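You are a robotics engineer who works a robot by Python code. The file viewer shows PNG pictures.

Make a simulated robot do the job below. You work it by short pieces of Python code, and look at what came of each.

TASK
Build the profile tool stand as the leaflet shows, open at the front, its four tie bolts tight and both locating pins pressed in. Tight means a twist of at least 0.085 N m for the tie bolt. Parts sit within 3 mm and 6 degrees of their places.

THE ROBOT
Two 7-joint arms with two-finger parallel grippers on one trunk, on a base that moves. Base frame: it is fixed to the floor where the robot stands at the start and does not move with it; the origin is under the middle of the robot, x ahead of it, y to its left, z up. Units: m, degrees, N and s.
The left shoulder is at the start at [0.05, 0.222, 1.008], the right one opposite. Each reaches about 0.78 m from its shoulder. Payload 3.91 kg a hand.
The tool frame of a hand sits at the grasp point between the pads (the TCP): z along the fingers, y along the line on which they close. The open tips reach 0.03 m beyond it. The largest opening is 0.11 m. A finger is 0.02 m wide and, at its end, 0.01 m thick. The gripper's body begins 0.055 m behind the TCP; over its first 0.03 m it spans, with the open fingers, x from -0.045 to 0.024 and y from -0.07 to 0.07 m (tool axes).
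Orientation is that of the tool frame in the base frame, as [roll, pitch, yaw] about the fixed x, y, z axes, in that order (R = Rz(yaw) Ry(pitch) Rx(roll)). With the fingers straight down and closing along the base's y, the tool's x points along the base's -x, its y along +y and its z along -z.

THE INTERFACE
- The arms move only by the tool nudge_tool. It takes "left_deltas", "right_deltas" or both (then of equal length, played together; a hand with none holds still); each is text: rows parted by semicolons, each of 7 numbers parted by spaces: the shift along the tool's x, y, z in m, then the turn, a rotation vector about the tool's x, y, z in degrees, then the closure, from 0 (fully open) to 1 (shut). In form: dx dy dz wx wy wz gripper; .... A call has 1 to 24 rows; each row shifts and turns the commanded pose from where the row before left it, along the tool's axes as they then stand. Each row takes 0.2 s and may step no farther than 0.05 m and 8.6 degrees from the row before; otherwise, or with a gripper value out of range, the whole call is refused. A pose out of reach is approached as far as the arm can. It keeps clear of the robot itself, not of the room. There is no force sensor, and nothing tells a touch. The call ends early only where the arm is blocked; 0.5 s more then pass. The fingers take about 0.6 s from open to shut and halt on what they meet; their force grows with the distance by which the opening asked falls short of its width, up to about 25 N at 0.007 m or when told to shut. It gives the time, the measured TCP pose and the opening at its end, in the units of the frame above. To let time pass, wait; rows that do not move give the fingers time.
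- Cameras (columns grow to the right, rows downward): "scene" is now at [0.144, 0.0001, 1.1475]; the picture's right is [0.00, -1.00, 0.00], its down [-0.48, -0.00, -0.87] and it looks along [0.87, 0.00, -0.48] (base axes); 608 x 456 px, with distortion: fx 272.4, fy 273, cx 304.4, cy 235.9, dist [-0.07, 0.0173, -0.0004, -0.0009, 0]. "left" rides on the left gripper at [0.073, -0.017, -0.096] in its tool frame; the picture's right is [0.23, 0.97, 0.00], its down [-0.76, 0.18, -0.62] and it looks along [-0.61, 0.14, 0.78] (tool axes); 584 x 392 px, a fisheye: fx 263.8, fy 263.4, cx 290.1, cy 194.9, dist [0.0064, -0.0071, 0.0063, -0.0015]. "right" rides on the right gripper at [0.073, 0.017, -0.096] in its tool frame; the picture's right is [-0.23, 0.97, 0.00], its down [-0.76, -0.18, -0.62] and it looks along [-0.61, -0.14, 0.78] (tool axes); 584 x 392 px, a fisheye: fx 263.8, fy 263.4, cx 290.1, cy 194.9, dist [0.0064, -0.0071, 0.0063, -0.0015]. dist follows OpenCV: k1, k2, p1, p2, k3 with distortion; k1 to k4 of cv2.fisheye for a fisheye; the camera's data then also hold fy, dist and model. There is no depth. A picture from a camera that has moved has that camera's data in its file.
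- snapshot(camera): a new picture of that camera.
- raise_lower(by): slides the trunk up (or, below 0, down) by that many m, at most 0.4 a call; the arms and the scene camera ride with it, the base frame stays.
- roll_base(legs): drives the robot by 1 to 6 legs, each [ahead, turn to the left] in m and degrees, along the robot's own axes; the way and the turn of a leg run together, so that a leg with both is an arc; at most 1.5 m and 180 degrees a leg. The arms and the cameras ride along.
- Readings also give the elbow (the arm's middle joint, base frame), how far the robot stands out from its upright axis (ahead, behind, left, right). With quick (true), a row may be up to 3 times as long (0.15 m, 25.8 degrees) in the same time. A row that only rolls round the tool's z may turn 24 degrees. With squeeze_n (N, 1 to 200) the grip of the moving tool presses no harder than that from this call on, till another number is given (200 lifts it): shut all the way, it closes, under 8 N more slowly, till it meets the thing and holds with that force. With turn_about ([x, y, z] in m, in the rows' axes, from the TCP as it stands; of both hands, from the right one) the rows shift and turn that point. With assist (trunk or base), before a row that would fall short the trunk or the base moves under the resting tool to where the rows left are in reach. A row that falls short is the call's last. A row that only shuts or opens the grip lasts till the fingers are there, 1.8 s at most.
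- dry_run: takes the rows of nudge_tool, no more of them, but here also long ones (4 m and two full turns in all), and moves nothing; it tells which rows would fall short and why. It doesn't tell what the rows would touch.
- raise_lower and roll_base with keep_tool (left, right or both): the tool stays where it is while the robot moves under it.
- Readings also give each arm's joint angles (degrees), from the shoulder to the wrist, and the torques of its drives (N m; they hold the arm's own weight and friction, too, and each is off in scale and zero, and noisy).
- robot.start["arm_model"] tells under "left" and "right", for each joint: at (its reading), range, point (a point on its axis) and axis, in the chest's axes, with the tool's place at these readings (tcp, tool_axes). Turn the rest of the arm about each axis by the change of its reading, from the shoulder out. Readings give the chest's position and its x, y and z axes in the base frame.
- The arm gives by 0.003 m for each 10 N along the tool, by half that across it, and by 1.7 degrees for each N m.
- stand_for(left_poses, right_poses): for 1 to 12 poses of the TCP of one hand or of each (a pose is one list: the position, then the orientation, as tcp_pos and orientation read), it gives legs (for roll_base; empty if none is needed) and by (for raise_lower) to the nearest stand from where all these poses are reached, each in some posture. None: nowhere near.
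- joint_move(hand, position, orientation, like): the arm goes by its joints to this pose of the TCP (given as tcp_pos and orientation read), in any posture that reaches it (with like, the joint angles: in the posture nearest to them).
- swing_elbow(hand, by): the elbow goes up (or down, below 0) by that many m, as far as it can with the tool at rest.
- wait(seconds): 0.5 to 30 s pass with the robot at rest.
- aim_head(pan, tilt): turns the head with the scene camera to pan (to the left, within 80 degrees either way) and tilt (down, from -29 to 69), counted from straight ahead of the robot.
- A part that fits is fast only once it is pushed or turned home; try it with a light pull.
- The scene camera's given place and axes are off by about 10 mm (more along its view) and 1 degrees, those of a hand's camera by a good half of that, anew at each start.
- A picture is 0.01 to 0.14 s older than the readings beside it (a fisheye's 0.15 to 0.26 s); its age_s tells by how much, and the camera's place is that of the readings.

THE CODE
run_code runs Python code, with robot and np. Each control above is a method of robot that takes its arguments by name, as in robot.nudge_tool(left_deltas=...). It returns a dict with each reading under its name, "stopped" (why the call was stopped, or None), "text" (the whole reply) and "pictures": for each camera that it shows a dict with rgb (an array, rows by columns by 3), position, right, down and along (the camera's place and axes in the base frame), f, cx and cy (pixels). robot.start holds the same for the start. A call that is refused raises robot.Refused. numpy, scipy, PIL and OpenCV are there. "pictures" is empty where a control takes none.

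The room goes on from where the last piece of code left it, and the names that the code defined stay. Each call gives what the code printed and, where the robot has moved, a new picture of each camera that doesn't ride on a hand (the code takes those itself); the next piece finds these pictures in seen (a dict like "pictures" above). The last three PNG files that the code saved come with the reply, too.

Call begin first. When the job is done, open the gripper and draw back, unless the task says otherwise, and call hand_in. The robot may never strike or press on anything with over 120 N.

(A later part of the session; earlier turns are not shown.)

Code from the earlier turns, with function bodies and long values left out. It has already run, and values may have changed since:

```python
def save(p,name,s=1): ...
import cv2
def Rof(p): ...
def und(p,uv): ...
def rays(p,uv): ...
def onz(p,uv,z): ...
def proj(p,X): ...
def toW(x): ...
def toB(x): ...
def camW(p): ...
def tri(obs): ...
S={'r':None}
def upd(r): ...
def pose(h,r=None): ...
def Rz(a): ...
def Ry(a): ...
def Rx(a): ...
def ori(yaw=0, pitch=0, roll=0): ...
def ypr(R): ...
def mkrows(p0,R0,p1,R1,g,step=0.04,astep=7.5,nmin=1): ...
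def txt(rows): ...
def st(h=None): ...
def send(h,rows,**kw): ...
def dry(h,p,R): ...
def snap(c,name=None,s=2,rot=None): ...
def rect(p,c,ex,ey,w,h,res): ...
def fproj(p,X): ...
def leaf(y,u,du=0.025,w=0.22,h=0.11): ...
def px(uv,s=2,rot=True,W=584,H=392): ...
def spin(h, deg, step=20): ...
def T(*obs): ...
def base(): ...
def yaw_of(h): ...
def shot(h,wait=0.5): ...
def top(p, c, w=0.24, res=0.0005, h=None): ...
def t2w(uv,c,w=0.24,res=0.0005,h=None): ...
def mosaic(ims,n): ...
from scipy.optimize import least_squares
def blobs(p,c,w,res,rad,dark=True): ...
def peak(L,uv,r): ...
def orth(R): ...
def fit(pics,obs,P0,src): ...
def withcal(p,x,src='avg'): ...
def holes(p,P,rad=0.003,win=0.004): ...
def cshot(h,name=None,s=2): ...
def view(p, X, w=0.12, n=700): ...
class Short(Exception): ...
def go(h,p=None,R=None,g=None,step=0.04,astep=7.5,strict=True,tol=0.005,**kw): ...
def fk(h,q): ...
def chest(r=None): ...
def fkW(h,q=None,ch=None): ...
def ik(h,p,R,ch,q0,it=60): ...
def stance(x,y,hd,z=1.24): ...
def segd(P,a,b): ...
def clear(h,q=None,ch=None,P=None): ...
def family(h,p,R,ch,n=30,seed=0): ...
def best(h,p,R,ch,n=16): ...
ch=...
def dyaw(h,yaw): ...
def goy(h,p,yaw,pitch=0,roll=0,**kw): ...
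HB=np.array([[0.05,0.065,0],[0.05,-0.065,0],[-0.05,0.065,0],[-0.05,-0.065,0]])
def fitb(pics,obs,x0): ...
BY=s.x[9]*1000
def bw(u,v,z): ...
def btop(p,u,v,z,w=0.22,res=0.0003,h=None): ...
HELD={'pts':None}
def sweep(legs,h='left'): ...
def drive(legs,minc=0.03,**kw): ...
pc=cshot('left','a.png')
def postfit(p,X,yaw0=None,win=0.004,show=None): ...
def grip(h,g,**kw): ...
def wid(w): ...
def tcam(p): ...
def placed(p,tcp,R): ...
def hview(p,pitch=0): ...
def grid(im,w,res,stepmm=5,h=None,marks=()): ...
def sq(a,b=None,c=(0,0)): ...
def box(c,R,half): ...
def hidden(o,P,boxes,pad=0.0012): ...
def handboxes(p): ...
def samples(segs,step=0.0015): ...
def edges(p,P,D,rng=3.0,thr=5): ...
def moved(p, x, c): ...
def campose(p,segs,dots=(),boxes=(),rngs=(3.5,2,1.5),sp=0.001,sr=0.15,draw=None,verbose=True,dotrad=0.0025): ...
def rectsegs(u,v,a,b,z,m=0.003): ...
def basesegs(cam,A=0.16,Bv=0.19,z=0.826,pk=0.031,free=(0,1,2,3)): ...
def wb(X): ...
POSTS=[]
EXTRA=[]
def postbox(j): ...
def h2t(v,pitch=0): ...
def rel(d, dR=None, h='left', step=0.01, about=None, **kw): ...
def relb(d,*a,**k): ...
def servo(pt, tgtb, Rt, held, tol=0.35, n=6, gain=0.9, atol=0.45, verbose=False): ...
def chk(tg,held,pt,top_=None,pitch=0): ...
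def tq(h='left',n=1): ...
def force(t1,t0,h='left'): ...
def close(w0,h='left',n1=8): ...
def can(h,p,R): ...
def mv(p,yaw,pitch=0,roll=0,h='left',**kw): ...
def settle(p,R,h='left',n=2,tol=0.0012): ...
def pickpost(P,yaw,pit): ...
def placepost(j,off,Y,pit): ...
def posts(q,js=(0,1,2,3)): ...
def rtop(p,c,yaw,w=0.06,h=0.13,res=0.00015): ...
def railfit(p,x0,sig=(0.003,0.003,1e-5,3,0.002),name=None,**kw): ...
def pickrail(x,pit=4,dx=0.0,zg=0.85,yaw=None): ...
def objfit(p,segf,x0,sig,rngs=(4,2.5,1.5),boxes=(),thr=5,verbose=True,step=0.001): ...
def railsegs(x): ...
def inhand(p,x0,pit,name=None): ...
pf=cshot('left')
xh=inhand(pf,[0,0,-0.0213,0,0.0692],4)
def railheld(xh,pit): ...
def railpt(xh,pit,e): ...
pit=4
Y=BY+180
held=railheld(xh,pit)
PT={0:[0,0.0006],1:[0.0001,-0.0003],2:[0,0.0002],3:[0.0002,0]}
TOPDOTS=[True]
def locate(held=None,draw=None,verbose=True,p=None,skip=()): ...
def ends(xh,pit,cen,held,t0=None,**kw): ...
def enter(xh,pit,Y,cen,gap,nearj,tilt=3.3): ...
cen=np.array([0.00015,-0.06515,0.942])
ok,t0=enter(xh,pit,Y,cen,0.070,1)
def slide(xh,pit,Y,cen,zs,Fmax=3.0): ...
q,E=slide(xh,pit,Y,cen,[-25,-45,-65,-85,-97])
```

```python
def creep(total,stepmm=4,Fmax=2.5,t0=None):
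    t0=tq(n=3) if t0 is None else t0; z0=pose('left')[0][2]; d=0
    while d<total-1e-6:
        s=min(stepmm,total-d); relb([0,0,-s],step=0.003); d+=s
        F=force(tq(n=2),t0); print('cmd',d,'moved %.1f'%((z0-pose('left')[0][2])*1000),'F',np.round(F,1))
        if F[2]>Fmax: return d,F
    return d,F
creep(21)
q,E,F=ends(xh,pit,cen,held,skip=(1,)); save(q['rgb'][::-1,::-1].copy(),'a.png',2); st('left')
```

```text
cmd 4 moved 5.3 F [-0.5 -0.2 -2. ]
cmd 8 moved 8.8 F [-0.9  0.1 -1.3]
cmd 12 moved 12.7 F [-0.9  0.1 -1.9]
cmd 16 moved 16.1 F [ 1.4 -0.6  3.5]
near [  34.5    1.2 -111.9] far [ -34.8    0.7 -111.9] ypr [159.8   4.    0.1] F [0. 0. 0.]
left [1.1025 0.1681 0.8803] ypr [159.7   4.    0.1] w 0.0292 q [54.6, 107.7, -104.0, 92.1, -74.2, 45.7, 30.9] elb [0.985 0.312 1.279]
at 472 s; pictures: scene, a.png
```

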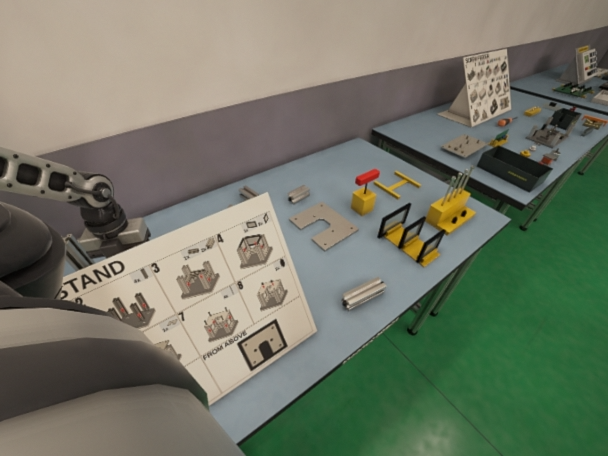

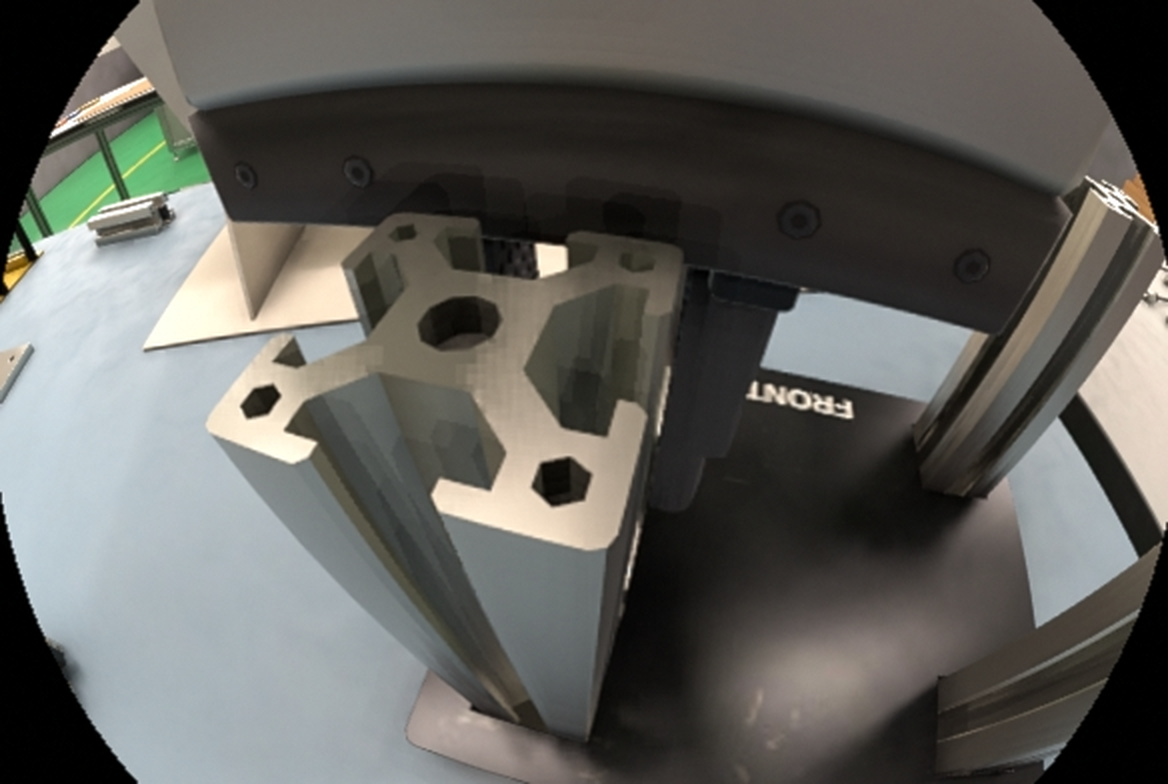

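```python
relb([0,0,1.0]); print(grip('left',wid(0.04))); HELD['pts']=None
rel([0,0,0.125],step=0.015)
mv(bw(0.0,-0.03,1.03),Y,0,g=0)
q=locate(draw='a.png'); posts(q)
x=railfit(q,[*bw(0,-0.065,0.856),BY,0.0693],sig=(0.001,0.001,0.003,1,0.0001),name='b.png',boxes=[postbox(1)]); print(wb(x[:3]),x[3]-BY)
```

```text
0.0402
campose n 231 dots 0 med px 0.16 dx [0.5  0.06 1.27] dr [-0.03 -0.05  0.16]
  tops [[-0.1, -0.5], [-0.4, -0.8], [0.7, -0.3]]
  post 0 [  0.03   0.76   0.69  15.93 509.6 ]
  post 1 [  0.25   0.2   -0.27  16.02 438.14]
  post 2 [ 1.69  1.72  1.9  13.73 87.12]
  post 3 [ -0.43  -0.27   0.38  16.11 350.24]
  objfit [(0, 65, 0.27), (1, 55, 0.02), (3, 7, -0.06), (4, 49, -0.04), (5, 49, -0.22), (7, 7, -0.03)]
[ 0.0003 -0.0644  0.858 ] 0.2639374090322093
at 477 s; pictures: scene, a.png, b.png
```

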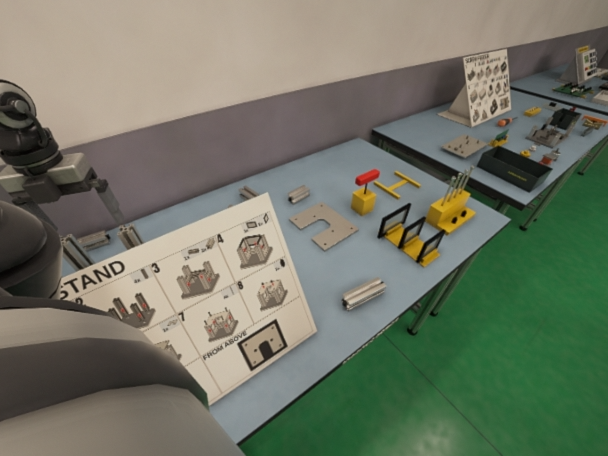

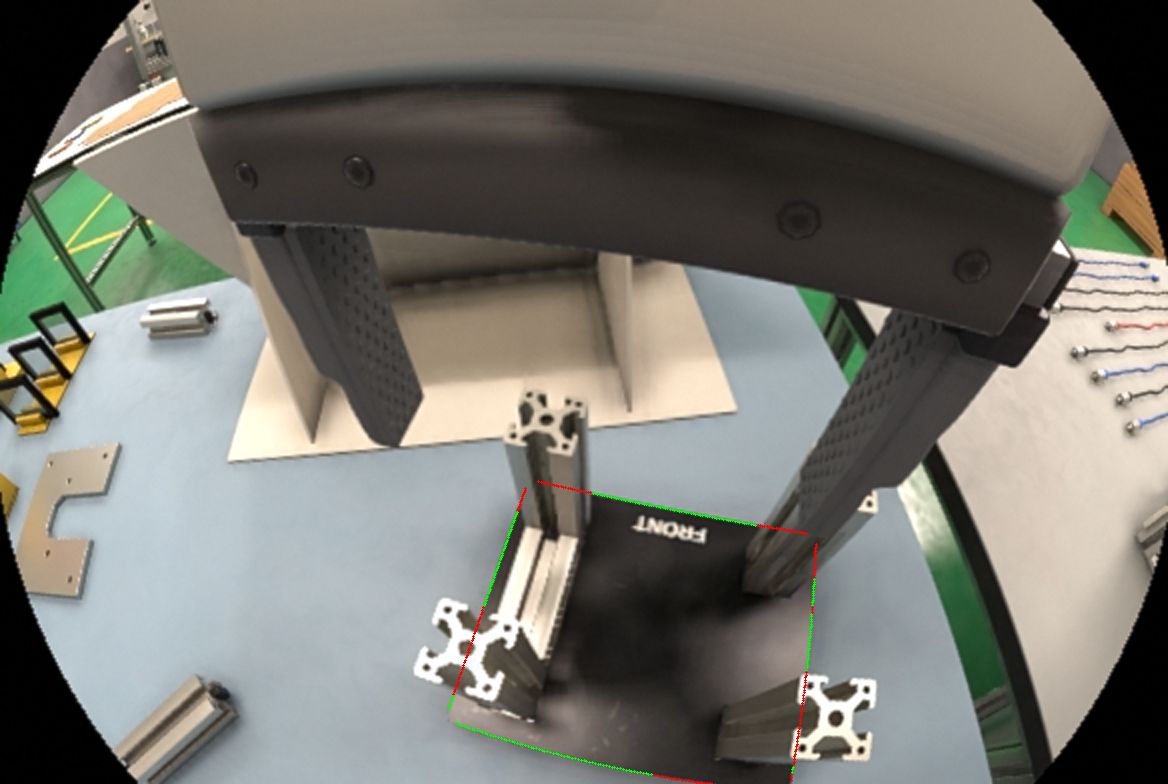

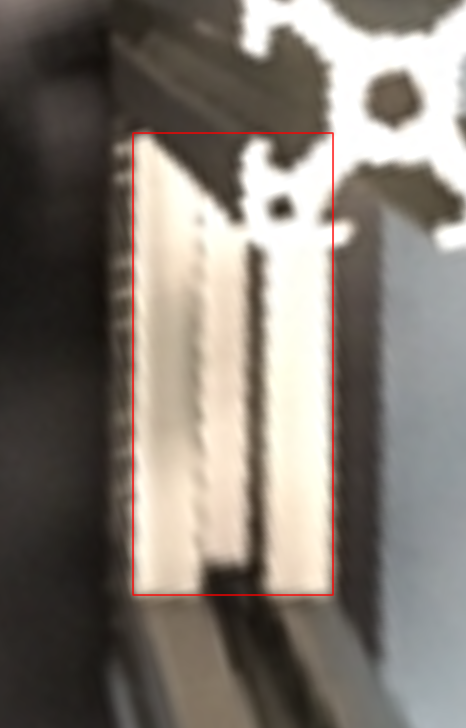

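```python
EXTRA.append(box(bw(0,-0.065,0.841),Rz(BY),[0.035,0.015,0.015]))
mv([1.12,0.04,1.02],110,0)
mv([1.09,0.035,0.93],80,15); q=locate(verbose=False)
def side(q,c,ex,w=0.16,h=0.16,res=0.0002,lines=()):
    im=rect(q,c,ex,[0,0,-1],w,h,res)
    for z in lines:
        y=int(round((c[2]-z)/res+im.shape[0]/2-.5))
        for x in range(0,im.shape[1],40): cv2.line(im,(x,y),(x+10,y),(255,0,0))
    return im
save(side(q,bw(0,-0.080,0.87),Rz(BY)[:,0],0.16,0.16,lines=(0.826,0.856,0.942)),'c.png')
mv([1.15,-0.03,0.96],110,0)
R3=np.array([1.1935,-0.0864,0.83,132.3,0.0993])
mv([*R3[:2],0.93],132.3,0); st('left')
xh=pickrail(R3,pit=0,dx=0.006)
```

```text
left [ 1.1955 -0.0851  0.9305] ypr [132.3  -0.4   0.1] w 0.1098 q [61.9, 66.0, -69.9, 43.0, -93.2, 77.6, 3.6] elb [1.003 0.125 1.182]
clear [0.0091 0.0228 0.22   0.1943 0.2905]
(0.0296, 0.0293)
0.8524244483023279 [132.   -0.   -0.1]
  objfit [(0, 87, -0.28), (1, 95, -0.33), (2, 7, 0.02), (3, 7, -0.05), (4, 92, 0.04), (5, 94, 0.14), (6, 7, 0.06), (7, 7, -0.13)]
[ 0.0034 -0.0002 -0.0225  0.2259  0.0991] 0.0293
at 494 s; pictures: scene, c.png, a.png, b.png
```

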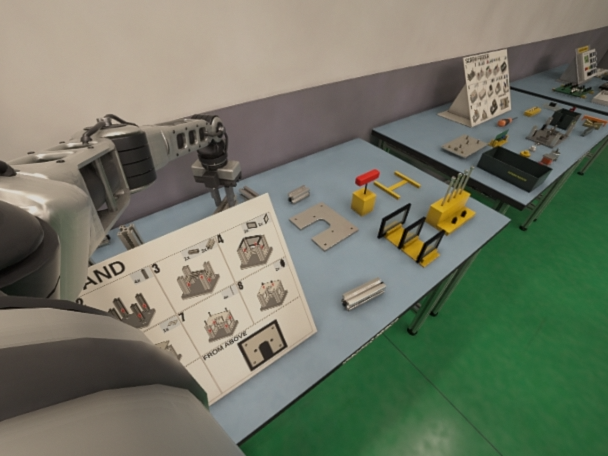

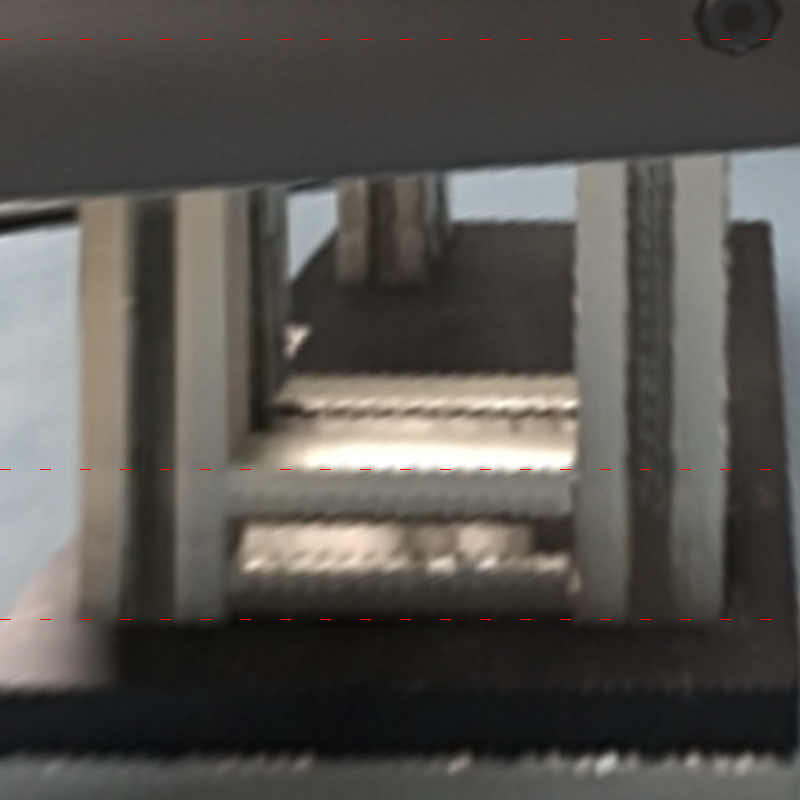

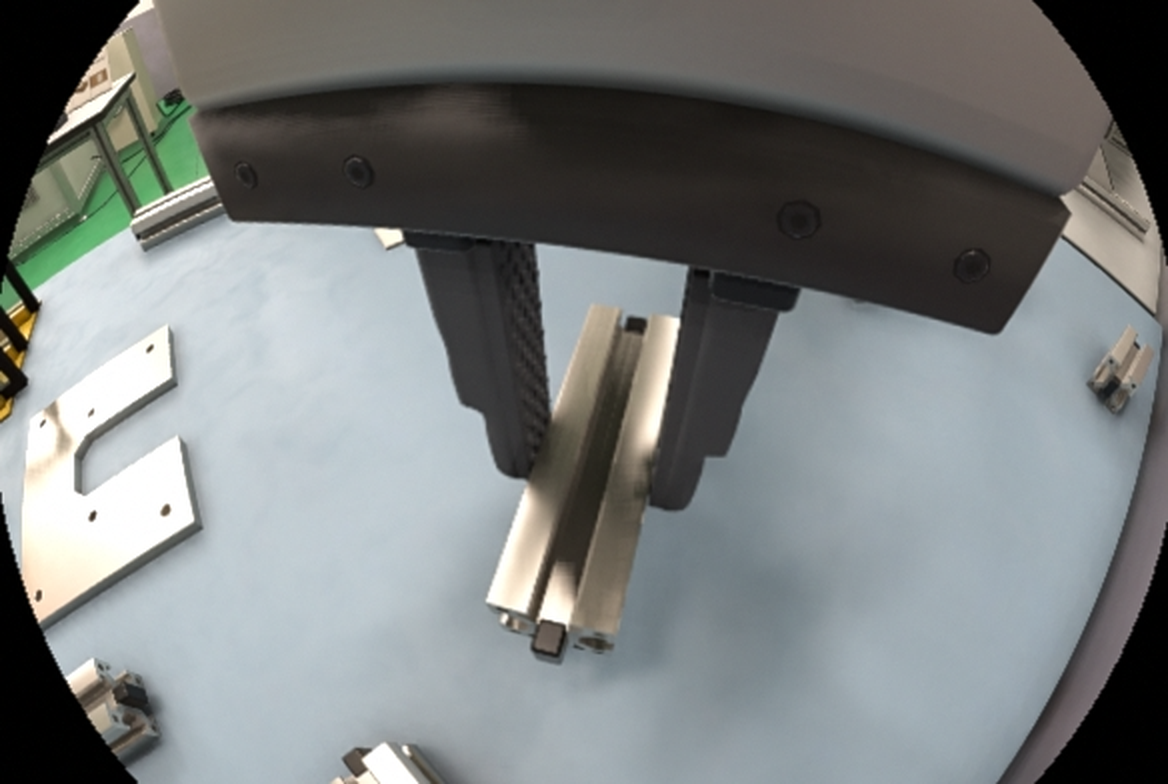

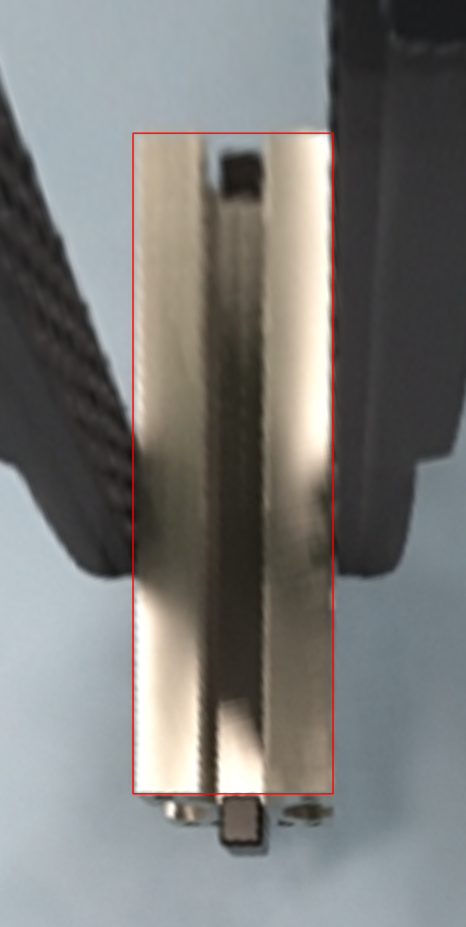

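```python
pit=0; Y=BY+90; held=railheld(xh,pit); HELD['pts']=[np.array([0,0,0.05])]
mv([1.19,-0.05,1.03],100,pit); print(clear('left'))
cen=np.array([0.05015,0.0002,0.942])
mv(bw(*cen)+[0,0,0.08],Y,pit+2.3); st('left'); print(clear('left'))
q=locate(held,'b.png')
ok,t0=enter(xh,pit,Y,cen,0.1006,1,tilt=2.3); print(ok)
```

```text
[0.0843 0.1182 0.2329 0.1868 0.2778]
left [1.1697 0.2082 1.023 ] ypr [69.9  2.4 -0.1] w 0.0293 q [61.1, 120.8, -86.7, 86.9, -76.0, 70.3, -69.7] elb [0.946 0.36  1.307]
[0.1494 0.1692 0.2058 0.1682 0.2133]
campose n 226 dots 0 med px 0.06 dx [-0.05  0.5   0.81] dr [ 0.06  0.03 -0.04]
  tops [[0.0, 0.0], [0.7, 0.3]]
  err [-1.23  2.02 20.8 ] ang [-0.27  0.1  -0.55]
  err [0.65 1.27 3.21] ang [ 0.48  0.09 -0.  ]
  err [0.67 1.32 6.92] ang [ 0.46  0.09 -0.  ]
  err [0.24 0.53 0.97] ang [-0.26 -0.01 -0.02]
near [  0.2 -48.4  -2.5] far [ 0.3 50.6  1.8] ypr [69.4  2.5  0.1] F [-0.2  0.4 -0.9]
near [  0.  -50.5  -3. ] far [-0.  48.5  1.3] ypr [69.4  2.5  0.1] F [-0.2  0.4 -0.5]
near [  0.1 -50.4  -5.4] far [ 0.  48.6 -1. ] ypr [69.4  2.5  0.1] F [0.1 0.6 1. ]
near [  0.5 -50.   -4.9] far [ 0.6 49.1 -4.5] ypr [69.3  0.2 -0.1] F [-0.2  0.7  0.3]
near [ -0.4 -49.8 -10.1] far [-0.4 49.3 -9.6] ypr [69.3  0.3 -0.1] F [-0.1  0.5  1. ]
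True
at 513 s; pictures: scene, b.png, a.png
```

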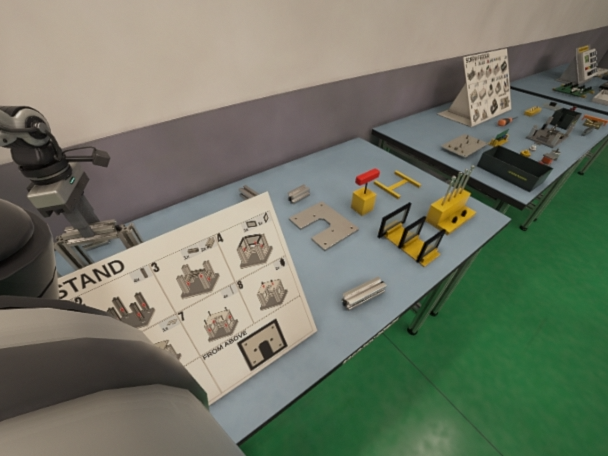

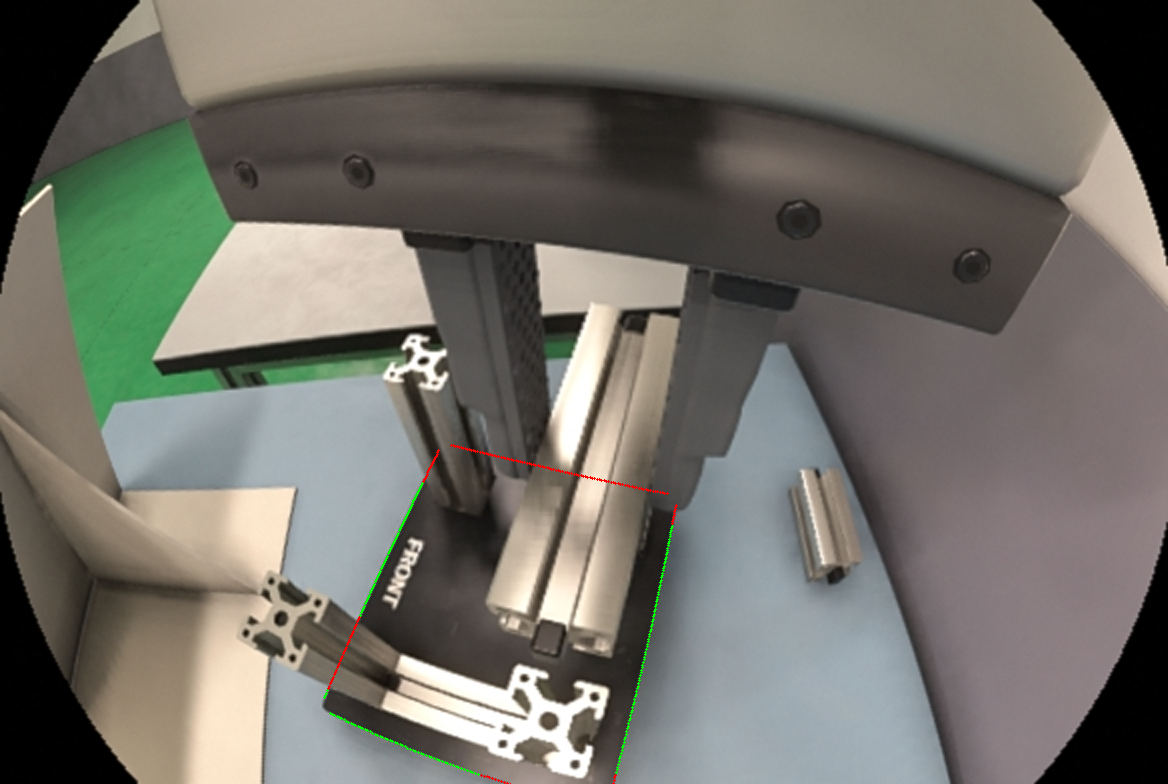

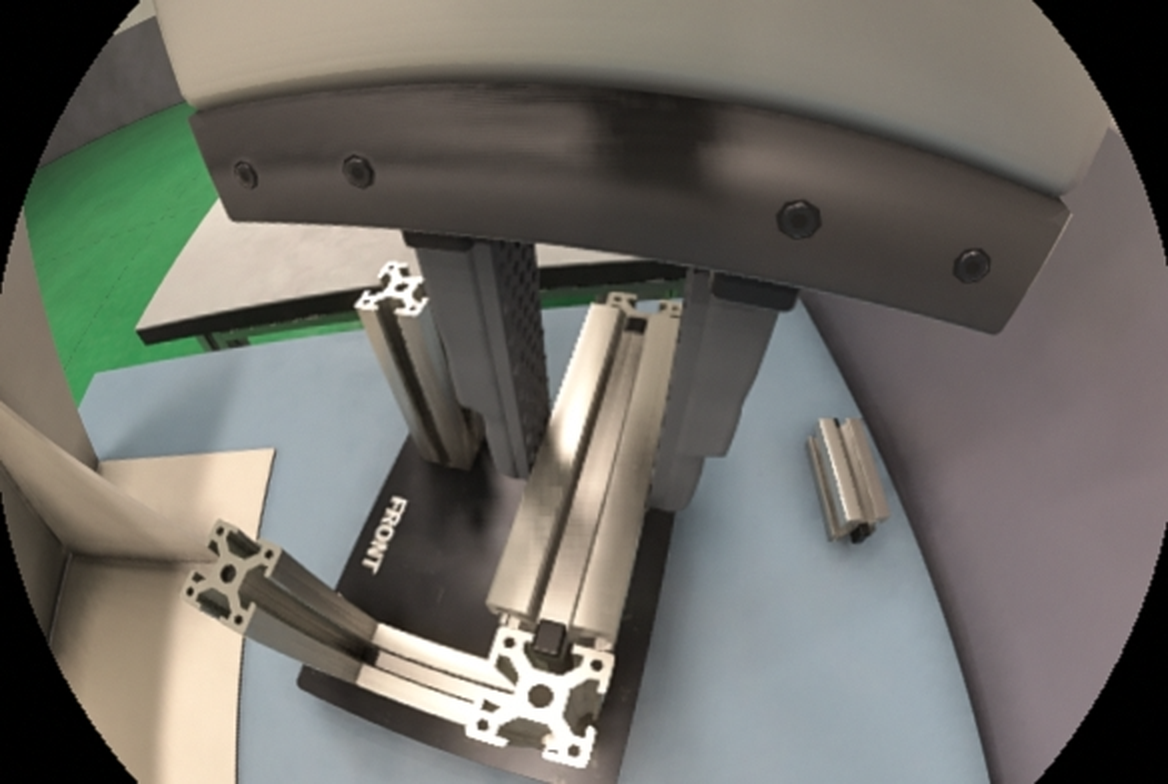

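```python
q,E=slide(xh,pit,Y,cen,[-25,-45,-65,-85,-100])
rem=116+E.mean(0)[2]; d,F=creep(rem+2,4)
q,E,F=ends(xh,pit,cen,held,skip=(1,)); st('left'); print(clear('left'))
if E.mean(0)[2]<-110:
    relb([0,0,0.8]); print(grip('left',wid(0.04))); HELD['pts']=None
    rel([0,0,0.13],step=0.015); EXTRA.append(box(bw(0.05,0,0.841),Rz(BY),[0.015,0.05,0.015]))
    mv(bw(0.02,0.0,1.04),Y,0,g=0); q=locate(draw='a.png'); posts(q)
    mv(bw(-0.01,0.0,1.04),Y-50,0); q=locate(); save(side(q,bw(0.035,0,0.88),-Rz(BY)[:,1],0.18,0.16,lines=(0.826,0.856,0.942)),'b.png')
```

```text
near [ -0.4 -49.8 -10. ] far [-0.4 49.3 -9.6] ypr [69.3  0.3 -0.1] F [0. 0. 0.]
near [ -0.3 -50.1 -25.9] far [ -0.2  49.  -25.5] ypr [69.3  0.2 -0. ] F [ 0.4 -0.  -0.3]
near [ -0.7 -50.6 -44.2] far [ -0.6  48.5 -43.9] ypr [69.4  0.2 -0.1] F [ 0.2 -0.1 -2.1]
near [  0.5 -49.6 -65.5] far [  0.5  49.5 -65.3] ypr [69.4  0.1  0. ] F [-0.6 -0.4 -0.1]
near [ -1.  -49.5 -85.4] far [ -1.   49.6 -85.1] ypr [69.4  0.2 -0. ] F [-0.5 -0.5 -0.5]
near [  0.6 -50.  -99.8] far [  0.7  49.1 -99.4] ypr [69.3  0.2 -0.1] F [-0.9  0.2  1.5]
[0.1165 0.1237 0.1933 0.1554 0.2013]
cmd 4 moved 4.6 F [ 0.6 -0.2 -0. ]
cmd 8 moved 9.3 F [ 0.2 -0.5  0.8]
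cmd 12 moved 13.8 F [ 0.3 -0.3  1. ]
cmd 16 moved 17.4 F [-0.6 -1.8 -0.1]
cmd 18.400217119519112 moved 17.5 F [-0.5 -1.2  7.2]
near [   0.6  -49.3 -115.7] far [   0.6   49.8 -115.7] ypr [69.4  0.  -0. ] F [0. 0. 0.]
left [1.1733 0.2074 0.8779] ypr [69.3 -0.  -0.1] w 0.0293 q [64.9, 105.9, -114.1, 75.0, -65.3, 46.5, -77.0] elb [0.981 0.312 1.261]
[0.1127 0.1206 0.1921 0.1544 0.2002]
0.0405
campose n 244 dots 0 med px 0.10 dx [ 0.25 -0.04  0.62] dr [-0.04  0.02 -0.04]
  tops [[-0.3, 0.1], [-0.2, 0.0], [0.49, 0.0]]
  post 0 [  0.48   0.71  -0.27  16.02 256.66]
  post 1 [  0.37   0.14  -0.45  15.89 393.25]
  post 2 [  0.21   0.29   0.2   15.97 320.5 ]
  post 3 [ -0.19  -0.07   0.2   15.97 404.2 ]
campose n 273 dots 0 med px 0.17 dx [-1.08 13.7   4.78] dr [-2.51 -0.02  0.03]
  tops [[1.4, -8.4]]
at 549 s; pictures: scene, a.png, b.png
```

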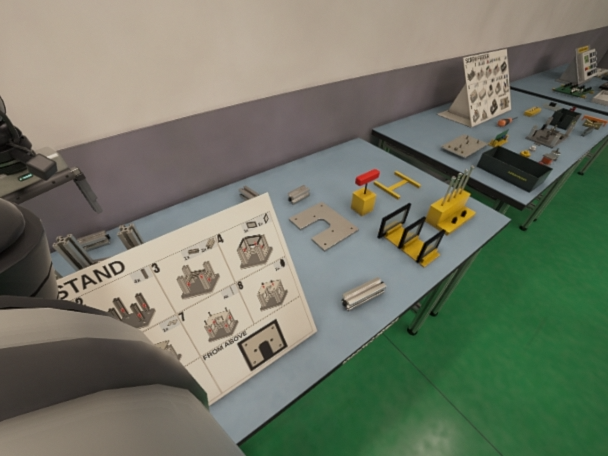

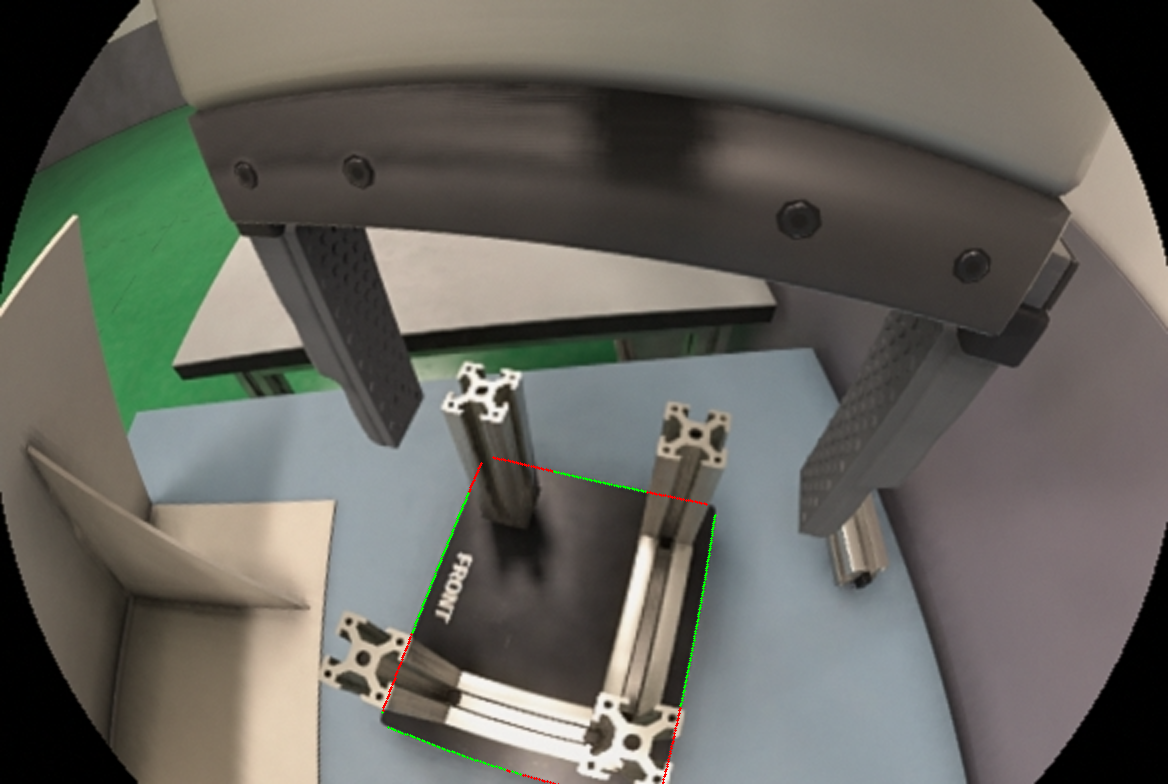

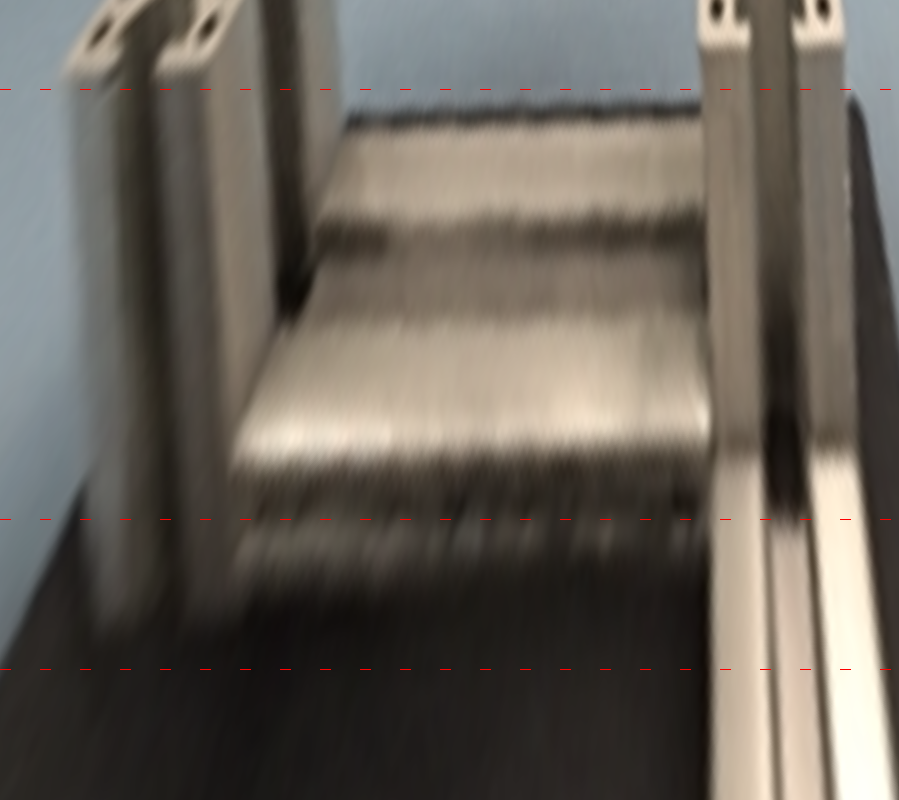

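```python
def campose(p,segs,dots=(),boxes=(),rngs=(3.0,2,1.5),sp=0.0008,sr=0.12,draw=None,verbose=True,dotrad=0.0025):
    P,D,I=samples(segs); q=moved(p,np.zeros(6),None); x=np.zeros(6)
    for rng in rngs:
        B=list(boxes(q) if callable(boxes) else boxes)+handboxes(q)
        uv,n,ok,g=edges(q,P,D,rng); ok&=~hidden(q['position'],P,B)
        cnt=np.bincount(I,ok,len(segs)); w=np.minimum(g/15,1)/np.sqrt(np.maximum(cnt[I]/12,1))
        dd=[]
        for X in dots:
            u=fproj(q,X)[0]
            if hidden(q['position'],np.array([X]),B,0.002)[0] or not(8<u[0]<575 and 8<u[1]<384): continue
            hh=holes(q,[X],dotrad,rng*0.0007)[0]
            if hh[3]>10 and np.isfinite(hh[0]): dd.append((X,fproj(q,hh[:3])[0]))
        rb=lambda r:np.sign(r)*0.5*np.sqrt(np.log1p((r/0.5)**2))
        def f(x):
            c=moved(p,x,None); r=[rb(((fproj(c,P[ok])-uv[ok])*n[ok]).sum(1))*w[ok]]
            r+=[rb(fproj(c,X)[0]-u)*2.5 for X,u in dd]
            return np.concatenate(r+[x[:3]/sp*0.5,np.degrees(x[3:])/sr*0.5])
        s=least_squares(f,x,x_scale=0.001); x=s.x; q=moved(p,x,None)
    res=((fproj(q,P)-uv)*n).sum(1)
    if verbose: print('campose n',ok.sum(),'dots',len(dd),'med px %.2f'%np.median(np.abs(res[ok])),'dx',np.round(x[:3]*1000,2),'dr',np.round(np.degrees(x[3:]),2))
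    q['res']=[(i,int((ok&(I==i)).sum()),round(float(np.median(res[ok&(I==i)])),2)) for i in range(len(segs)) if (ok&(I==i)).sum()>2]
    if draw:
        im=cv2.resize(p['rgb'],None,fx=2,fy=2,interpolation=cv2.INTER_CUBIC)
        for u,o in zip(fproj(q,P),ok):
            if np.isfinite(u).all() and abs(u).max()<2000: cv2.circle(im,tuple(np.round(u*2+.5).astype(int)),1,(0,255,0) if o else (255,0,0),-1)
        save(im[::-1,::-1].copy(),draw)
    return q
q=locate(); print(q['res'])
save(np.hstack([top(q,[1.345,0.26,0.83],0.16,0.0004),top(pc,[1.28,-0.2,0.83],0.16,0.0004),top(pc,[1.18,-0.335,0.83],0.16,0.0004)]),'a.png')
```

```text
campose n 262 dots 0 med px 0.10 dx [-0.98 -0.39  0.63] dr [-0.03  0.09 -0.04]
  tops [[-0.5, 0.5], [-0.3, 0.3]]
[(0, 52, 1.47), (1, 99, -0.03), (2, 46, -0.04), (3, 65, 0.09)]
at 549 s; pictures: scene, a.png
```

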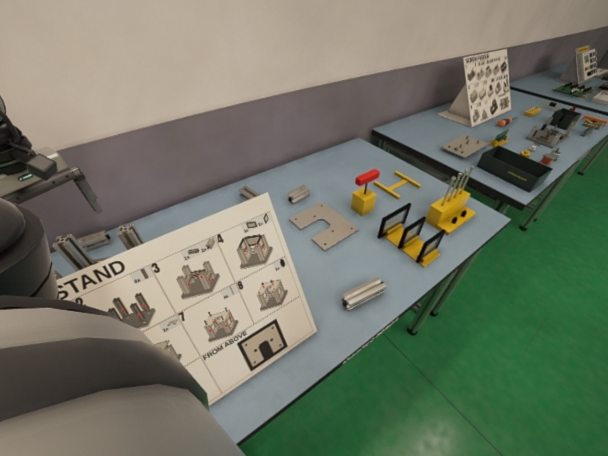

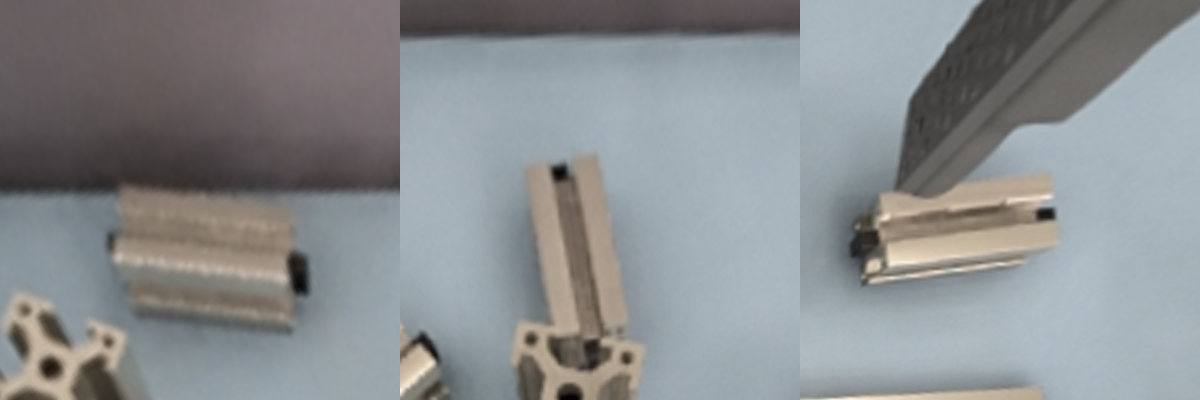

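```python
mv([1.13,0.25,1.08],90,0)
drive([[0,-23],[-0.11,0],[0,17]]); st('left')
R1=np.array([1.333,0.258,0.83,82,0.0693])
Rg=ori(172,-26); Pg=np.array([1.333,0.258,0.8155])-0.021*Rg[:,2]; print(Pg)
ch=chest(); fam=family('left',Pg,Rg,ch,24)
for c,m,q_ in sorted(fam,key=lambda a:-a[0])[:6]: print(round(c,3),round(m),np.round(q_),np.round(fkW('left',q_,ch)[2][3],3))
mv([1.22,0.26,1.04],150,-10); st('left'); print(clear('left'))
p=cshot('left','a.png')
```

```text
BASE STOPPED stopped in leg 2: the robot was blocked (the scanner: something stands in the base's way); the commanded pose is now the measured one
Traceback (most recent call last):
  File "code72", line 3, in <module>
    drive([[0,-23],[-0.11,0],[0,17]]); st('left')
    ~~~~~^^^^^^^^^^^^^^^^^^^^^^^^^^^^
  File "code35", line 18, in drive
    if r['stopped']: print('BASE STOPPED',r['stopped']); raise Short()
                                                         ^^^^^^^^^^^^^
Short
at 556 s; pictures: scene
```

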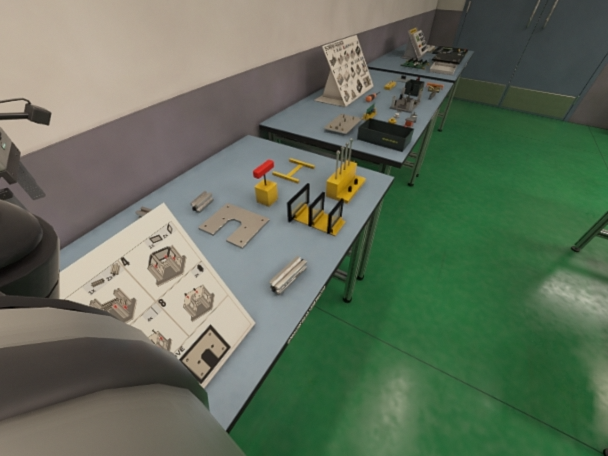

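```python
print(S['r']['text']); st(); print(clear('left'))
```

```text
clock: 556.1
left_tcp_pos: [1.3303, -0.1439, 1.078]
left_orientation: [-179.9, -0.2, -67.2]
left_width: 0.1101
left_joint angles: [59.9, 135.1, -82.7, 96.4, -70.0, 73.7, -54.3]
left_joint torques: [-2.31, 8.6, 7.02, -1.43, 0.07, -0.14, 0.01]
left_elbow: [1.0525, -0.0997, 1.3433]
right_tcp_pos: [0.7224, -0.8831, 1.1728]
right_orientation: [-179.8, -0.2, 46.3]
right_width: 0.11
right_joint angles: [105.5, 75.6, -79.9, 127.9, -70.5, 107.1, -43.7]
right_joint torques: [5.79, -1.88, 5.22, -0.59, -0.05, -0.09, 0.05]
right_elbow: [0.4467, -0.8751, 1.2708]
trunk travel left (down, up): [-0.485, -0.002]
robot x, y, heading: [0.7683, -0.4639, -53.3]
stands out: [0.379, 0.293, 0.711, 0.569]
chest position: [0.7685, -0.4622, 1.2431]
chest axes: [[0.6004, -0.7997, 0.0], [0.7997, 0.6004, 0.0], [0.0, 0.0, 1.0]]
head pan, tilt: [39.9, 45.0]
stopped in leg 2: the robot was blocked (the scanner: something stands in the base's way); the commanded pose is now the measured one
left [1.1139 0.0343 1.078 ] ypr [67.  -0.2 -0.1] w 0.1101 q [59.9, 135.1, -82.7, 96.4, -70.0, 73.7, -54.3] elb [0.952 0.264 1.343]
right [ 0.1602 -0.0452  1.1728] ypr [-179.5   -0.2   -0.2] w 0.11 q [105.5, 75.6, -79.9, 127.9, -70.5, 107.1, -43.7] elb [-0.026  0.158  1.271]
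base [0.4927 0.2141] -99.1 chest z 1.2431 t 556.1
[0.1692 0.2033 0.1786 0.1338 0.1801]
at 556 s; pictures: none, as the robot has not moved
```

```python
drive([[0,9.5],[-0.06,0],[0,8]]); st('left')
R1=np.array([1.333,0.258,0.83,82,0.0693])
Rg=ori(172,-26); Pg=np.array([1.333,0.258,0.8155])-0.021*Rg[:,2]; print(Pg)
ch=chest(); fam=family('left',Pg,Rg,ch,24)
for c,m,q_ in sorted(fam,key=lambda a:-a[0])[:6]: print(round(c,3),round(m),np.round(q_),np.round(fkW('left',q_,ch)[2][3],3))
mv([1.25,0.26,1.04],160,-15); st('left'); print(clear('left'))
p=cshot('left','a.png')
```

```text
BASE STOPPED stopped in leg 2: the robot was blocked (the scanner: something stands in the base's way); the commanded pose is now the measured one
Traceback (most recent call last):
  File "code74", line 2, in <module>
    drive([[0,9.5],[-0.06,0],[0,8]]); st('left')
    ~~~~~^^^^^^^^^^^^^^^^^^^^^^^^^^^
  File "code35", line 18, in drive
    if r['stopped']: print('BASE STOPPED',r['stopped']); raise Short()
                                                         ^^^^^^^^^^^^^
Short
at 559 s; pictures: scene
```

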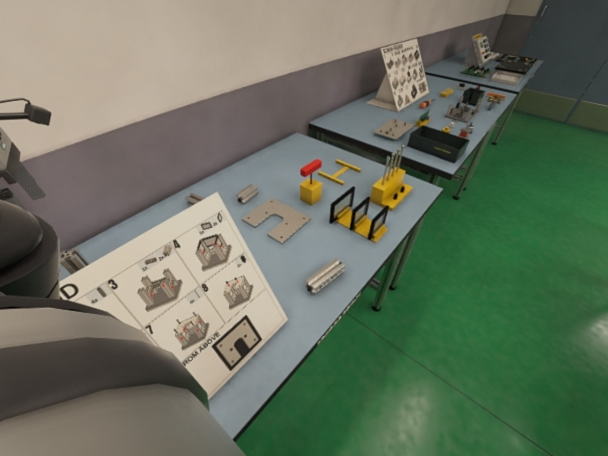

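```python
print(base())
drive([[0,-68-base()[2]]]); st('left')
R1=np.array([1.333,0.258,0.83,82,0.0693])
Rg=ori(172,-27); Pg=np.array([1.333,0.258,0.8155])-0.021*Rg[:,2]; print(Pg)
ch=chest(); fam=family('left',Pg,Rg,ch,24)
for c,m,q_ in sorted(fam,key=lambda a:-a[0])[:6]: print(round(c,3),round(m),np.round(q_),np.round(fkW('left',q_,ch)[2][3],3))
mv([1.25,0.26,1.04],160,-15); st('left'); print(clear('left'))
p=cshot('left','a.png')
```

```text
[  0.4941   0.2174 -89.3   ]
base [  0.4965   0.2154 -67.8   ] sweep clearance 0.138
left [1.1178 0.3796 1.0799] ypr [98.  -0.3 -0. ] w 0.1101 q [59.8, 135.1, -82.7, 96.4, -69.9, 73.6, -54.3] elb [0.862 0.491 1.344]
[1.3236 0.2593 0.8342]
0.053 3 [  63.   71. -144.   33.   -5.   22.  -12.] [1.009 0.275 1.179]
0.053 1 [  63.   71. -146.   33.   -3.   22.  -13.] [1.009 0.273 1.179]
0.053 1 [  63.   71. -146.   33.   -3.   22.  -13.] [1.009 0.273 1.179]
0.051 12 [  59.   72. -135.   33.  -16.   22.   -8.] [1.008 0.281 1.177]
0.051 16 [  57.   73. -131.   33.  -20.   22.   -5.] [1.007 0.284 1.177]
0.048 27 [  52.   74. -120.   33.  -30.   23.   -1.] [1.006 0.291 1.174]
left [1.2505 0.2593 1.0408] ypr [160.1 -14.7   0.1] w 0.1101 q [49.6, 109.3, -72.0, 75.4, -75.9, 59.4, 15.1] elb [0.962 0.416 1.301]
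[0.1426 0.181  0.2612 0.2488 0.334 ]
at 563 s; pictures: scene, a.png
```

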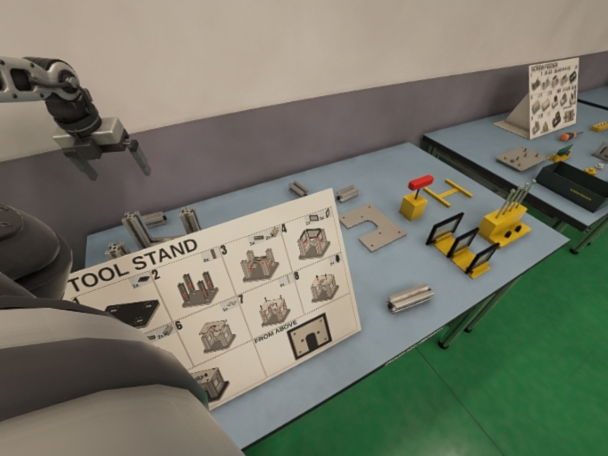

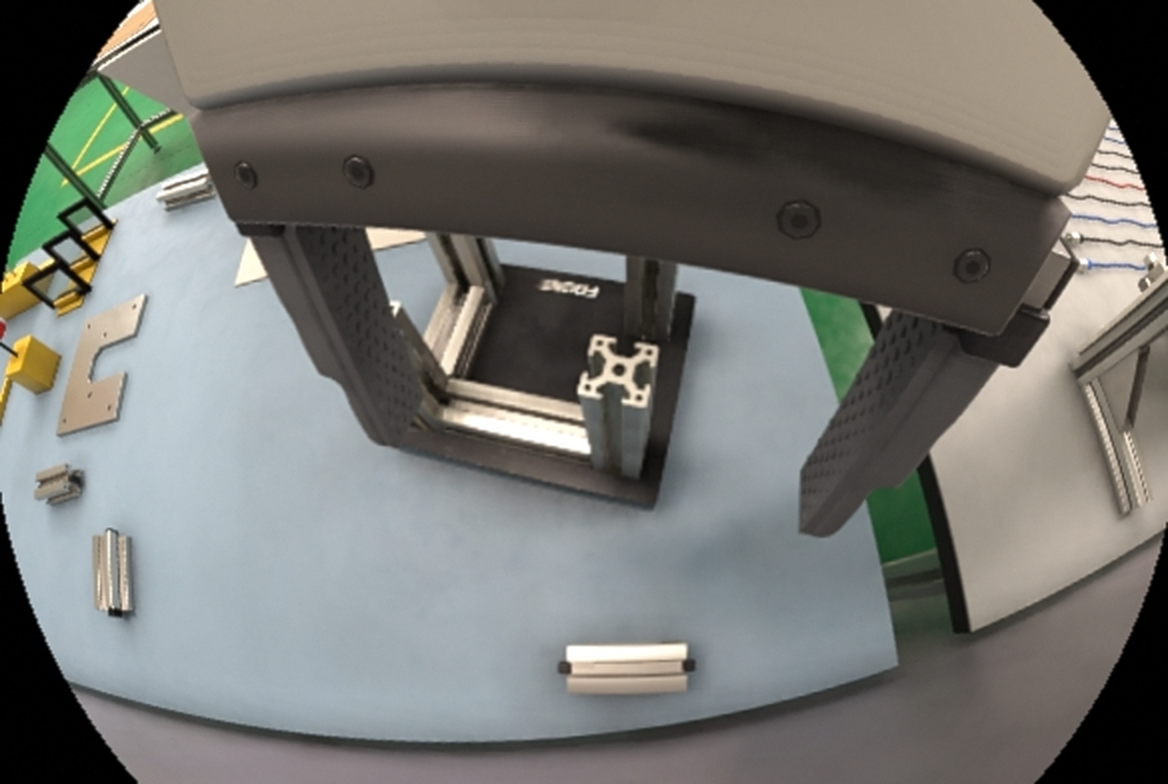

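```python
R1=railfit(p,R1,sig=(0.004,0.004,1e-5,3,0.0002)); print(R1)
yw=R1[3]+90; Rg=ori(yw,-24); Pg=np.r_[R1[:2],0.8165]-0.021*Rg[:,2]
print(can('left',Pg,Rg))
mv(Pg+[0,0,0.13],yw,-24); st('left'); print(clear('left'))
r=upd(robot.swing_elbow(hand='left',by=0.1)); print([l for l in r['text'].split('\n') if 'elbow' in l]); st('left'); print(clear('left'))
for dz in (0.09,0.06):
    mv(Pg+[0,0,dz],yw,-24,step=0.015); st('left'); print(clear('left'))
p=cshot('left','a.png'); print(railfit(p,R1,sig=(0.004,0.004,1e-5,3,0.0002)))
```

```text
objfit [(0, 65, -0.14), (1, 65, 0.71), (2, 7, -0.15), (3, 7, 0.21), (4, 65, 0.39), (5, 65, -0.33), (6, 7, -0.12), (7, 7, 0.18)]
[ 1.3313  0.2575  0.83   83.5147  0.0694]
(True, 'every row is in reach')
left [1.3247 0.2574 0.9681] ypr [173.3 -24.4  -0.3] w 0.1101 q [45.5, 94.0, -76.4, 55.5, -80.2, 44.3, 25.4] elb [0.997 0.363 1.246]
[0.1029 0.1359 0.2804 0.3114 0.3727]
['left_elbow: [1.0708, -0.0414, 1.3046]', 'right_elbow: [0.7052, -0.9864, 1.2734]']
left [1.3247 0.2572 0.9684] ypr [173.3 -24.4  -0.4] w 0.1101 q [-40.0, 110.1, -31.9, 55.4, -22.1, 27.9, 3.2] elb [1.006 0.292 1.305]
[0.1375 0.1827 0.2808 0.3119 0.3731]
left [1.321  0.2571 0.9235] ypr [173.6 -24.1   0.2] w 0.1101 q [-55.8, 105.5, -15.8, 51.5, -24.6, 25.7, 3.7] elb [1.013 0.296 1.267]
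[0.1169 0.1556 0.2729 0.302  0.3691]
left hand would fall short: row 1 (row 1: joint 1 at its end (1 is at the shoulder); short by 0.011 m and 0.0 degrees; another posture of the arm reaches the last pose; with assist the robot looks for a place from which the rows are in reach)
left [1.321  0.2571 0.9235] ypr [173.6 -24.1   0.2] w 0.1101 q [-55.8, 105.5, -15.8, 51.5, -24.6, 25.7, 3.7] elb [1.013 0.296 1.267]
Traceback (most recent call last):
  File "code76", line 8, in <module>
    mv(Pg+[0,0,dz],yw,-24,step=0.015); st('left'); print(clear('left'))
    ~~^^^^^^^^^^^^^^^^^^^^^^^^^^^^^^^
  File "code51", line 10, in mv
    if not ok: print(t); st(h); raise Short()
                                ^^^^^^^^^^^^^
Short
at 569 s; pictures: scene
```

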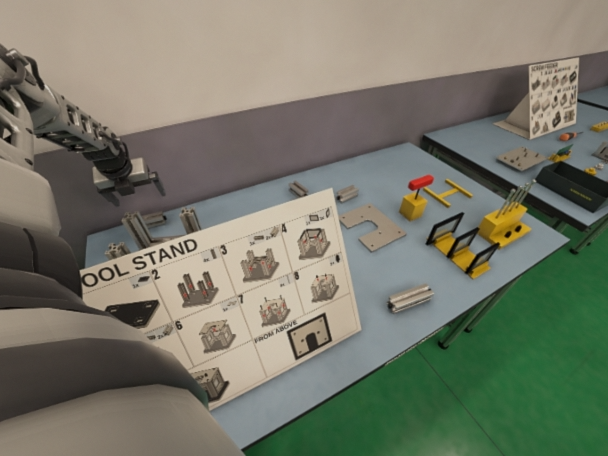

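```python
mv(Pg+[0,0,0.13],yw,-24,step=0.015); st('left')
r=upd(robot.swing_elbow(hand='left',by=-0.05)); st('left'); print(clear('left'))
print(can('left',Pg,Rg))
if S['r']['left_joint angles'][0]>15:
    for dz in (0.09,0.06,0.04):
        mv(Pg+[0,0,dz],yw,-24,step=0.015); st('left'); c=clear('left'); print(c)
        if c.min()<0.04: break
    p=cshot('left','a.png'); print(railfit(p,R1,sig=(0.004,0.004,1e-5,3,0.0002)))
```

```text
left [1.3232 0.2601 0.9675] ypr [173.5 -23.7  -0.1] w 0.1101 q [-38.6, 109.3, -32.1, 55.1, -23.3, 29.0, 3.3] elb [1.007 0.297 1.301]
left [1.3231 0.2603 0.9673] ypr [173.5 -23.7  -0.1] w 0.1101 q [14.7, 96.1, -51.4, 55.5, -72.3, 42.2, 23.2] elb [0.999 0.354 1.257]
[0.1086 0.1442 0.281  0.3107 0.3727]
(True, 'every row is in reach')
at 572 s; pictures: scene
```

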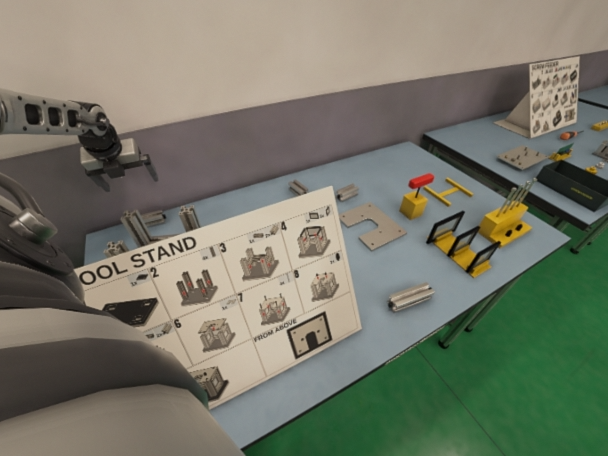

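```python
t0=tq(n=2)
for dz in (0.09,0.06,0.04):
    mv(Pg+[0,0,dz],yw,-24,step=0.015); st('left'); c=clear('left'); print(c)
    if c.min()<0.04: break
p=cshot('left','a.png'); print(railfit(p,R1,sig=(0.004,0.004,1e-5,3,0.0002)))
```

```text
left [1.3231 0.2574 0.9282] ypr [173.7 -24.    0.1] w 0.1101 q [13.7, 90.7, -51.2, 51.7, -74.3, 39.2, 22.9] elb [0.999 0.352 1.229]
[0.0892 0.1205 0.2747 0.304  0.3716]
left [1.3218 0.2593 0.8957] ypr [173.6 -24.    0.3] w 0.1101 q [14.1, 85.3, -50.7, 46.9, -76.0, 37.8, 21.2] elb [1.001 0.346 1.203]
[0.0688 0.0967 0.2738 0.2985 0.366 ]
left [1.3233 0.2585 0.8746] ypr [173.3 -23.8  -0.5] w 0.1101 q [16.5, 80.7, -50.4, 42.0, -79.0, 38.5, 19.6] elb [1.001 0.332 1.183]
[0.0522 0.0779 0.2742 0.2959 0.3633]
  objfit [(0, 63, 0.01), (1, 65, 0.5), (2, 7, 0.22), (3, 7, -0.14), (4, 65, -0.36), (5, 64, 0.0), (6, 7, -0.04), (7, 7, 0.04)]
[ 1.3327  0.2585  0.83   83.1732  0.0691]
at 577 s; pictures: scene, a.png
```

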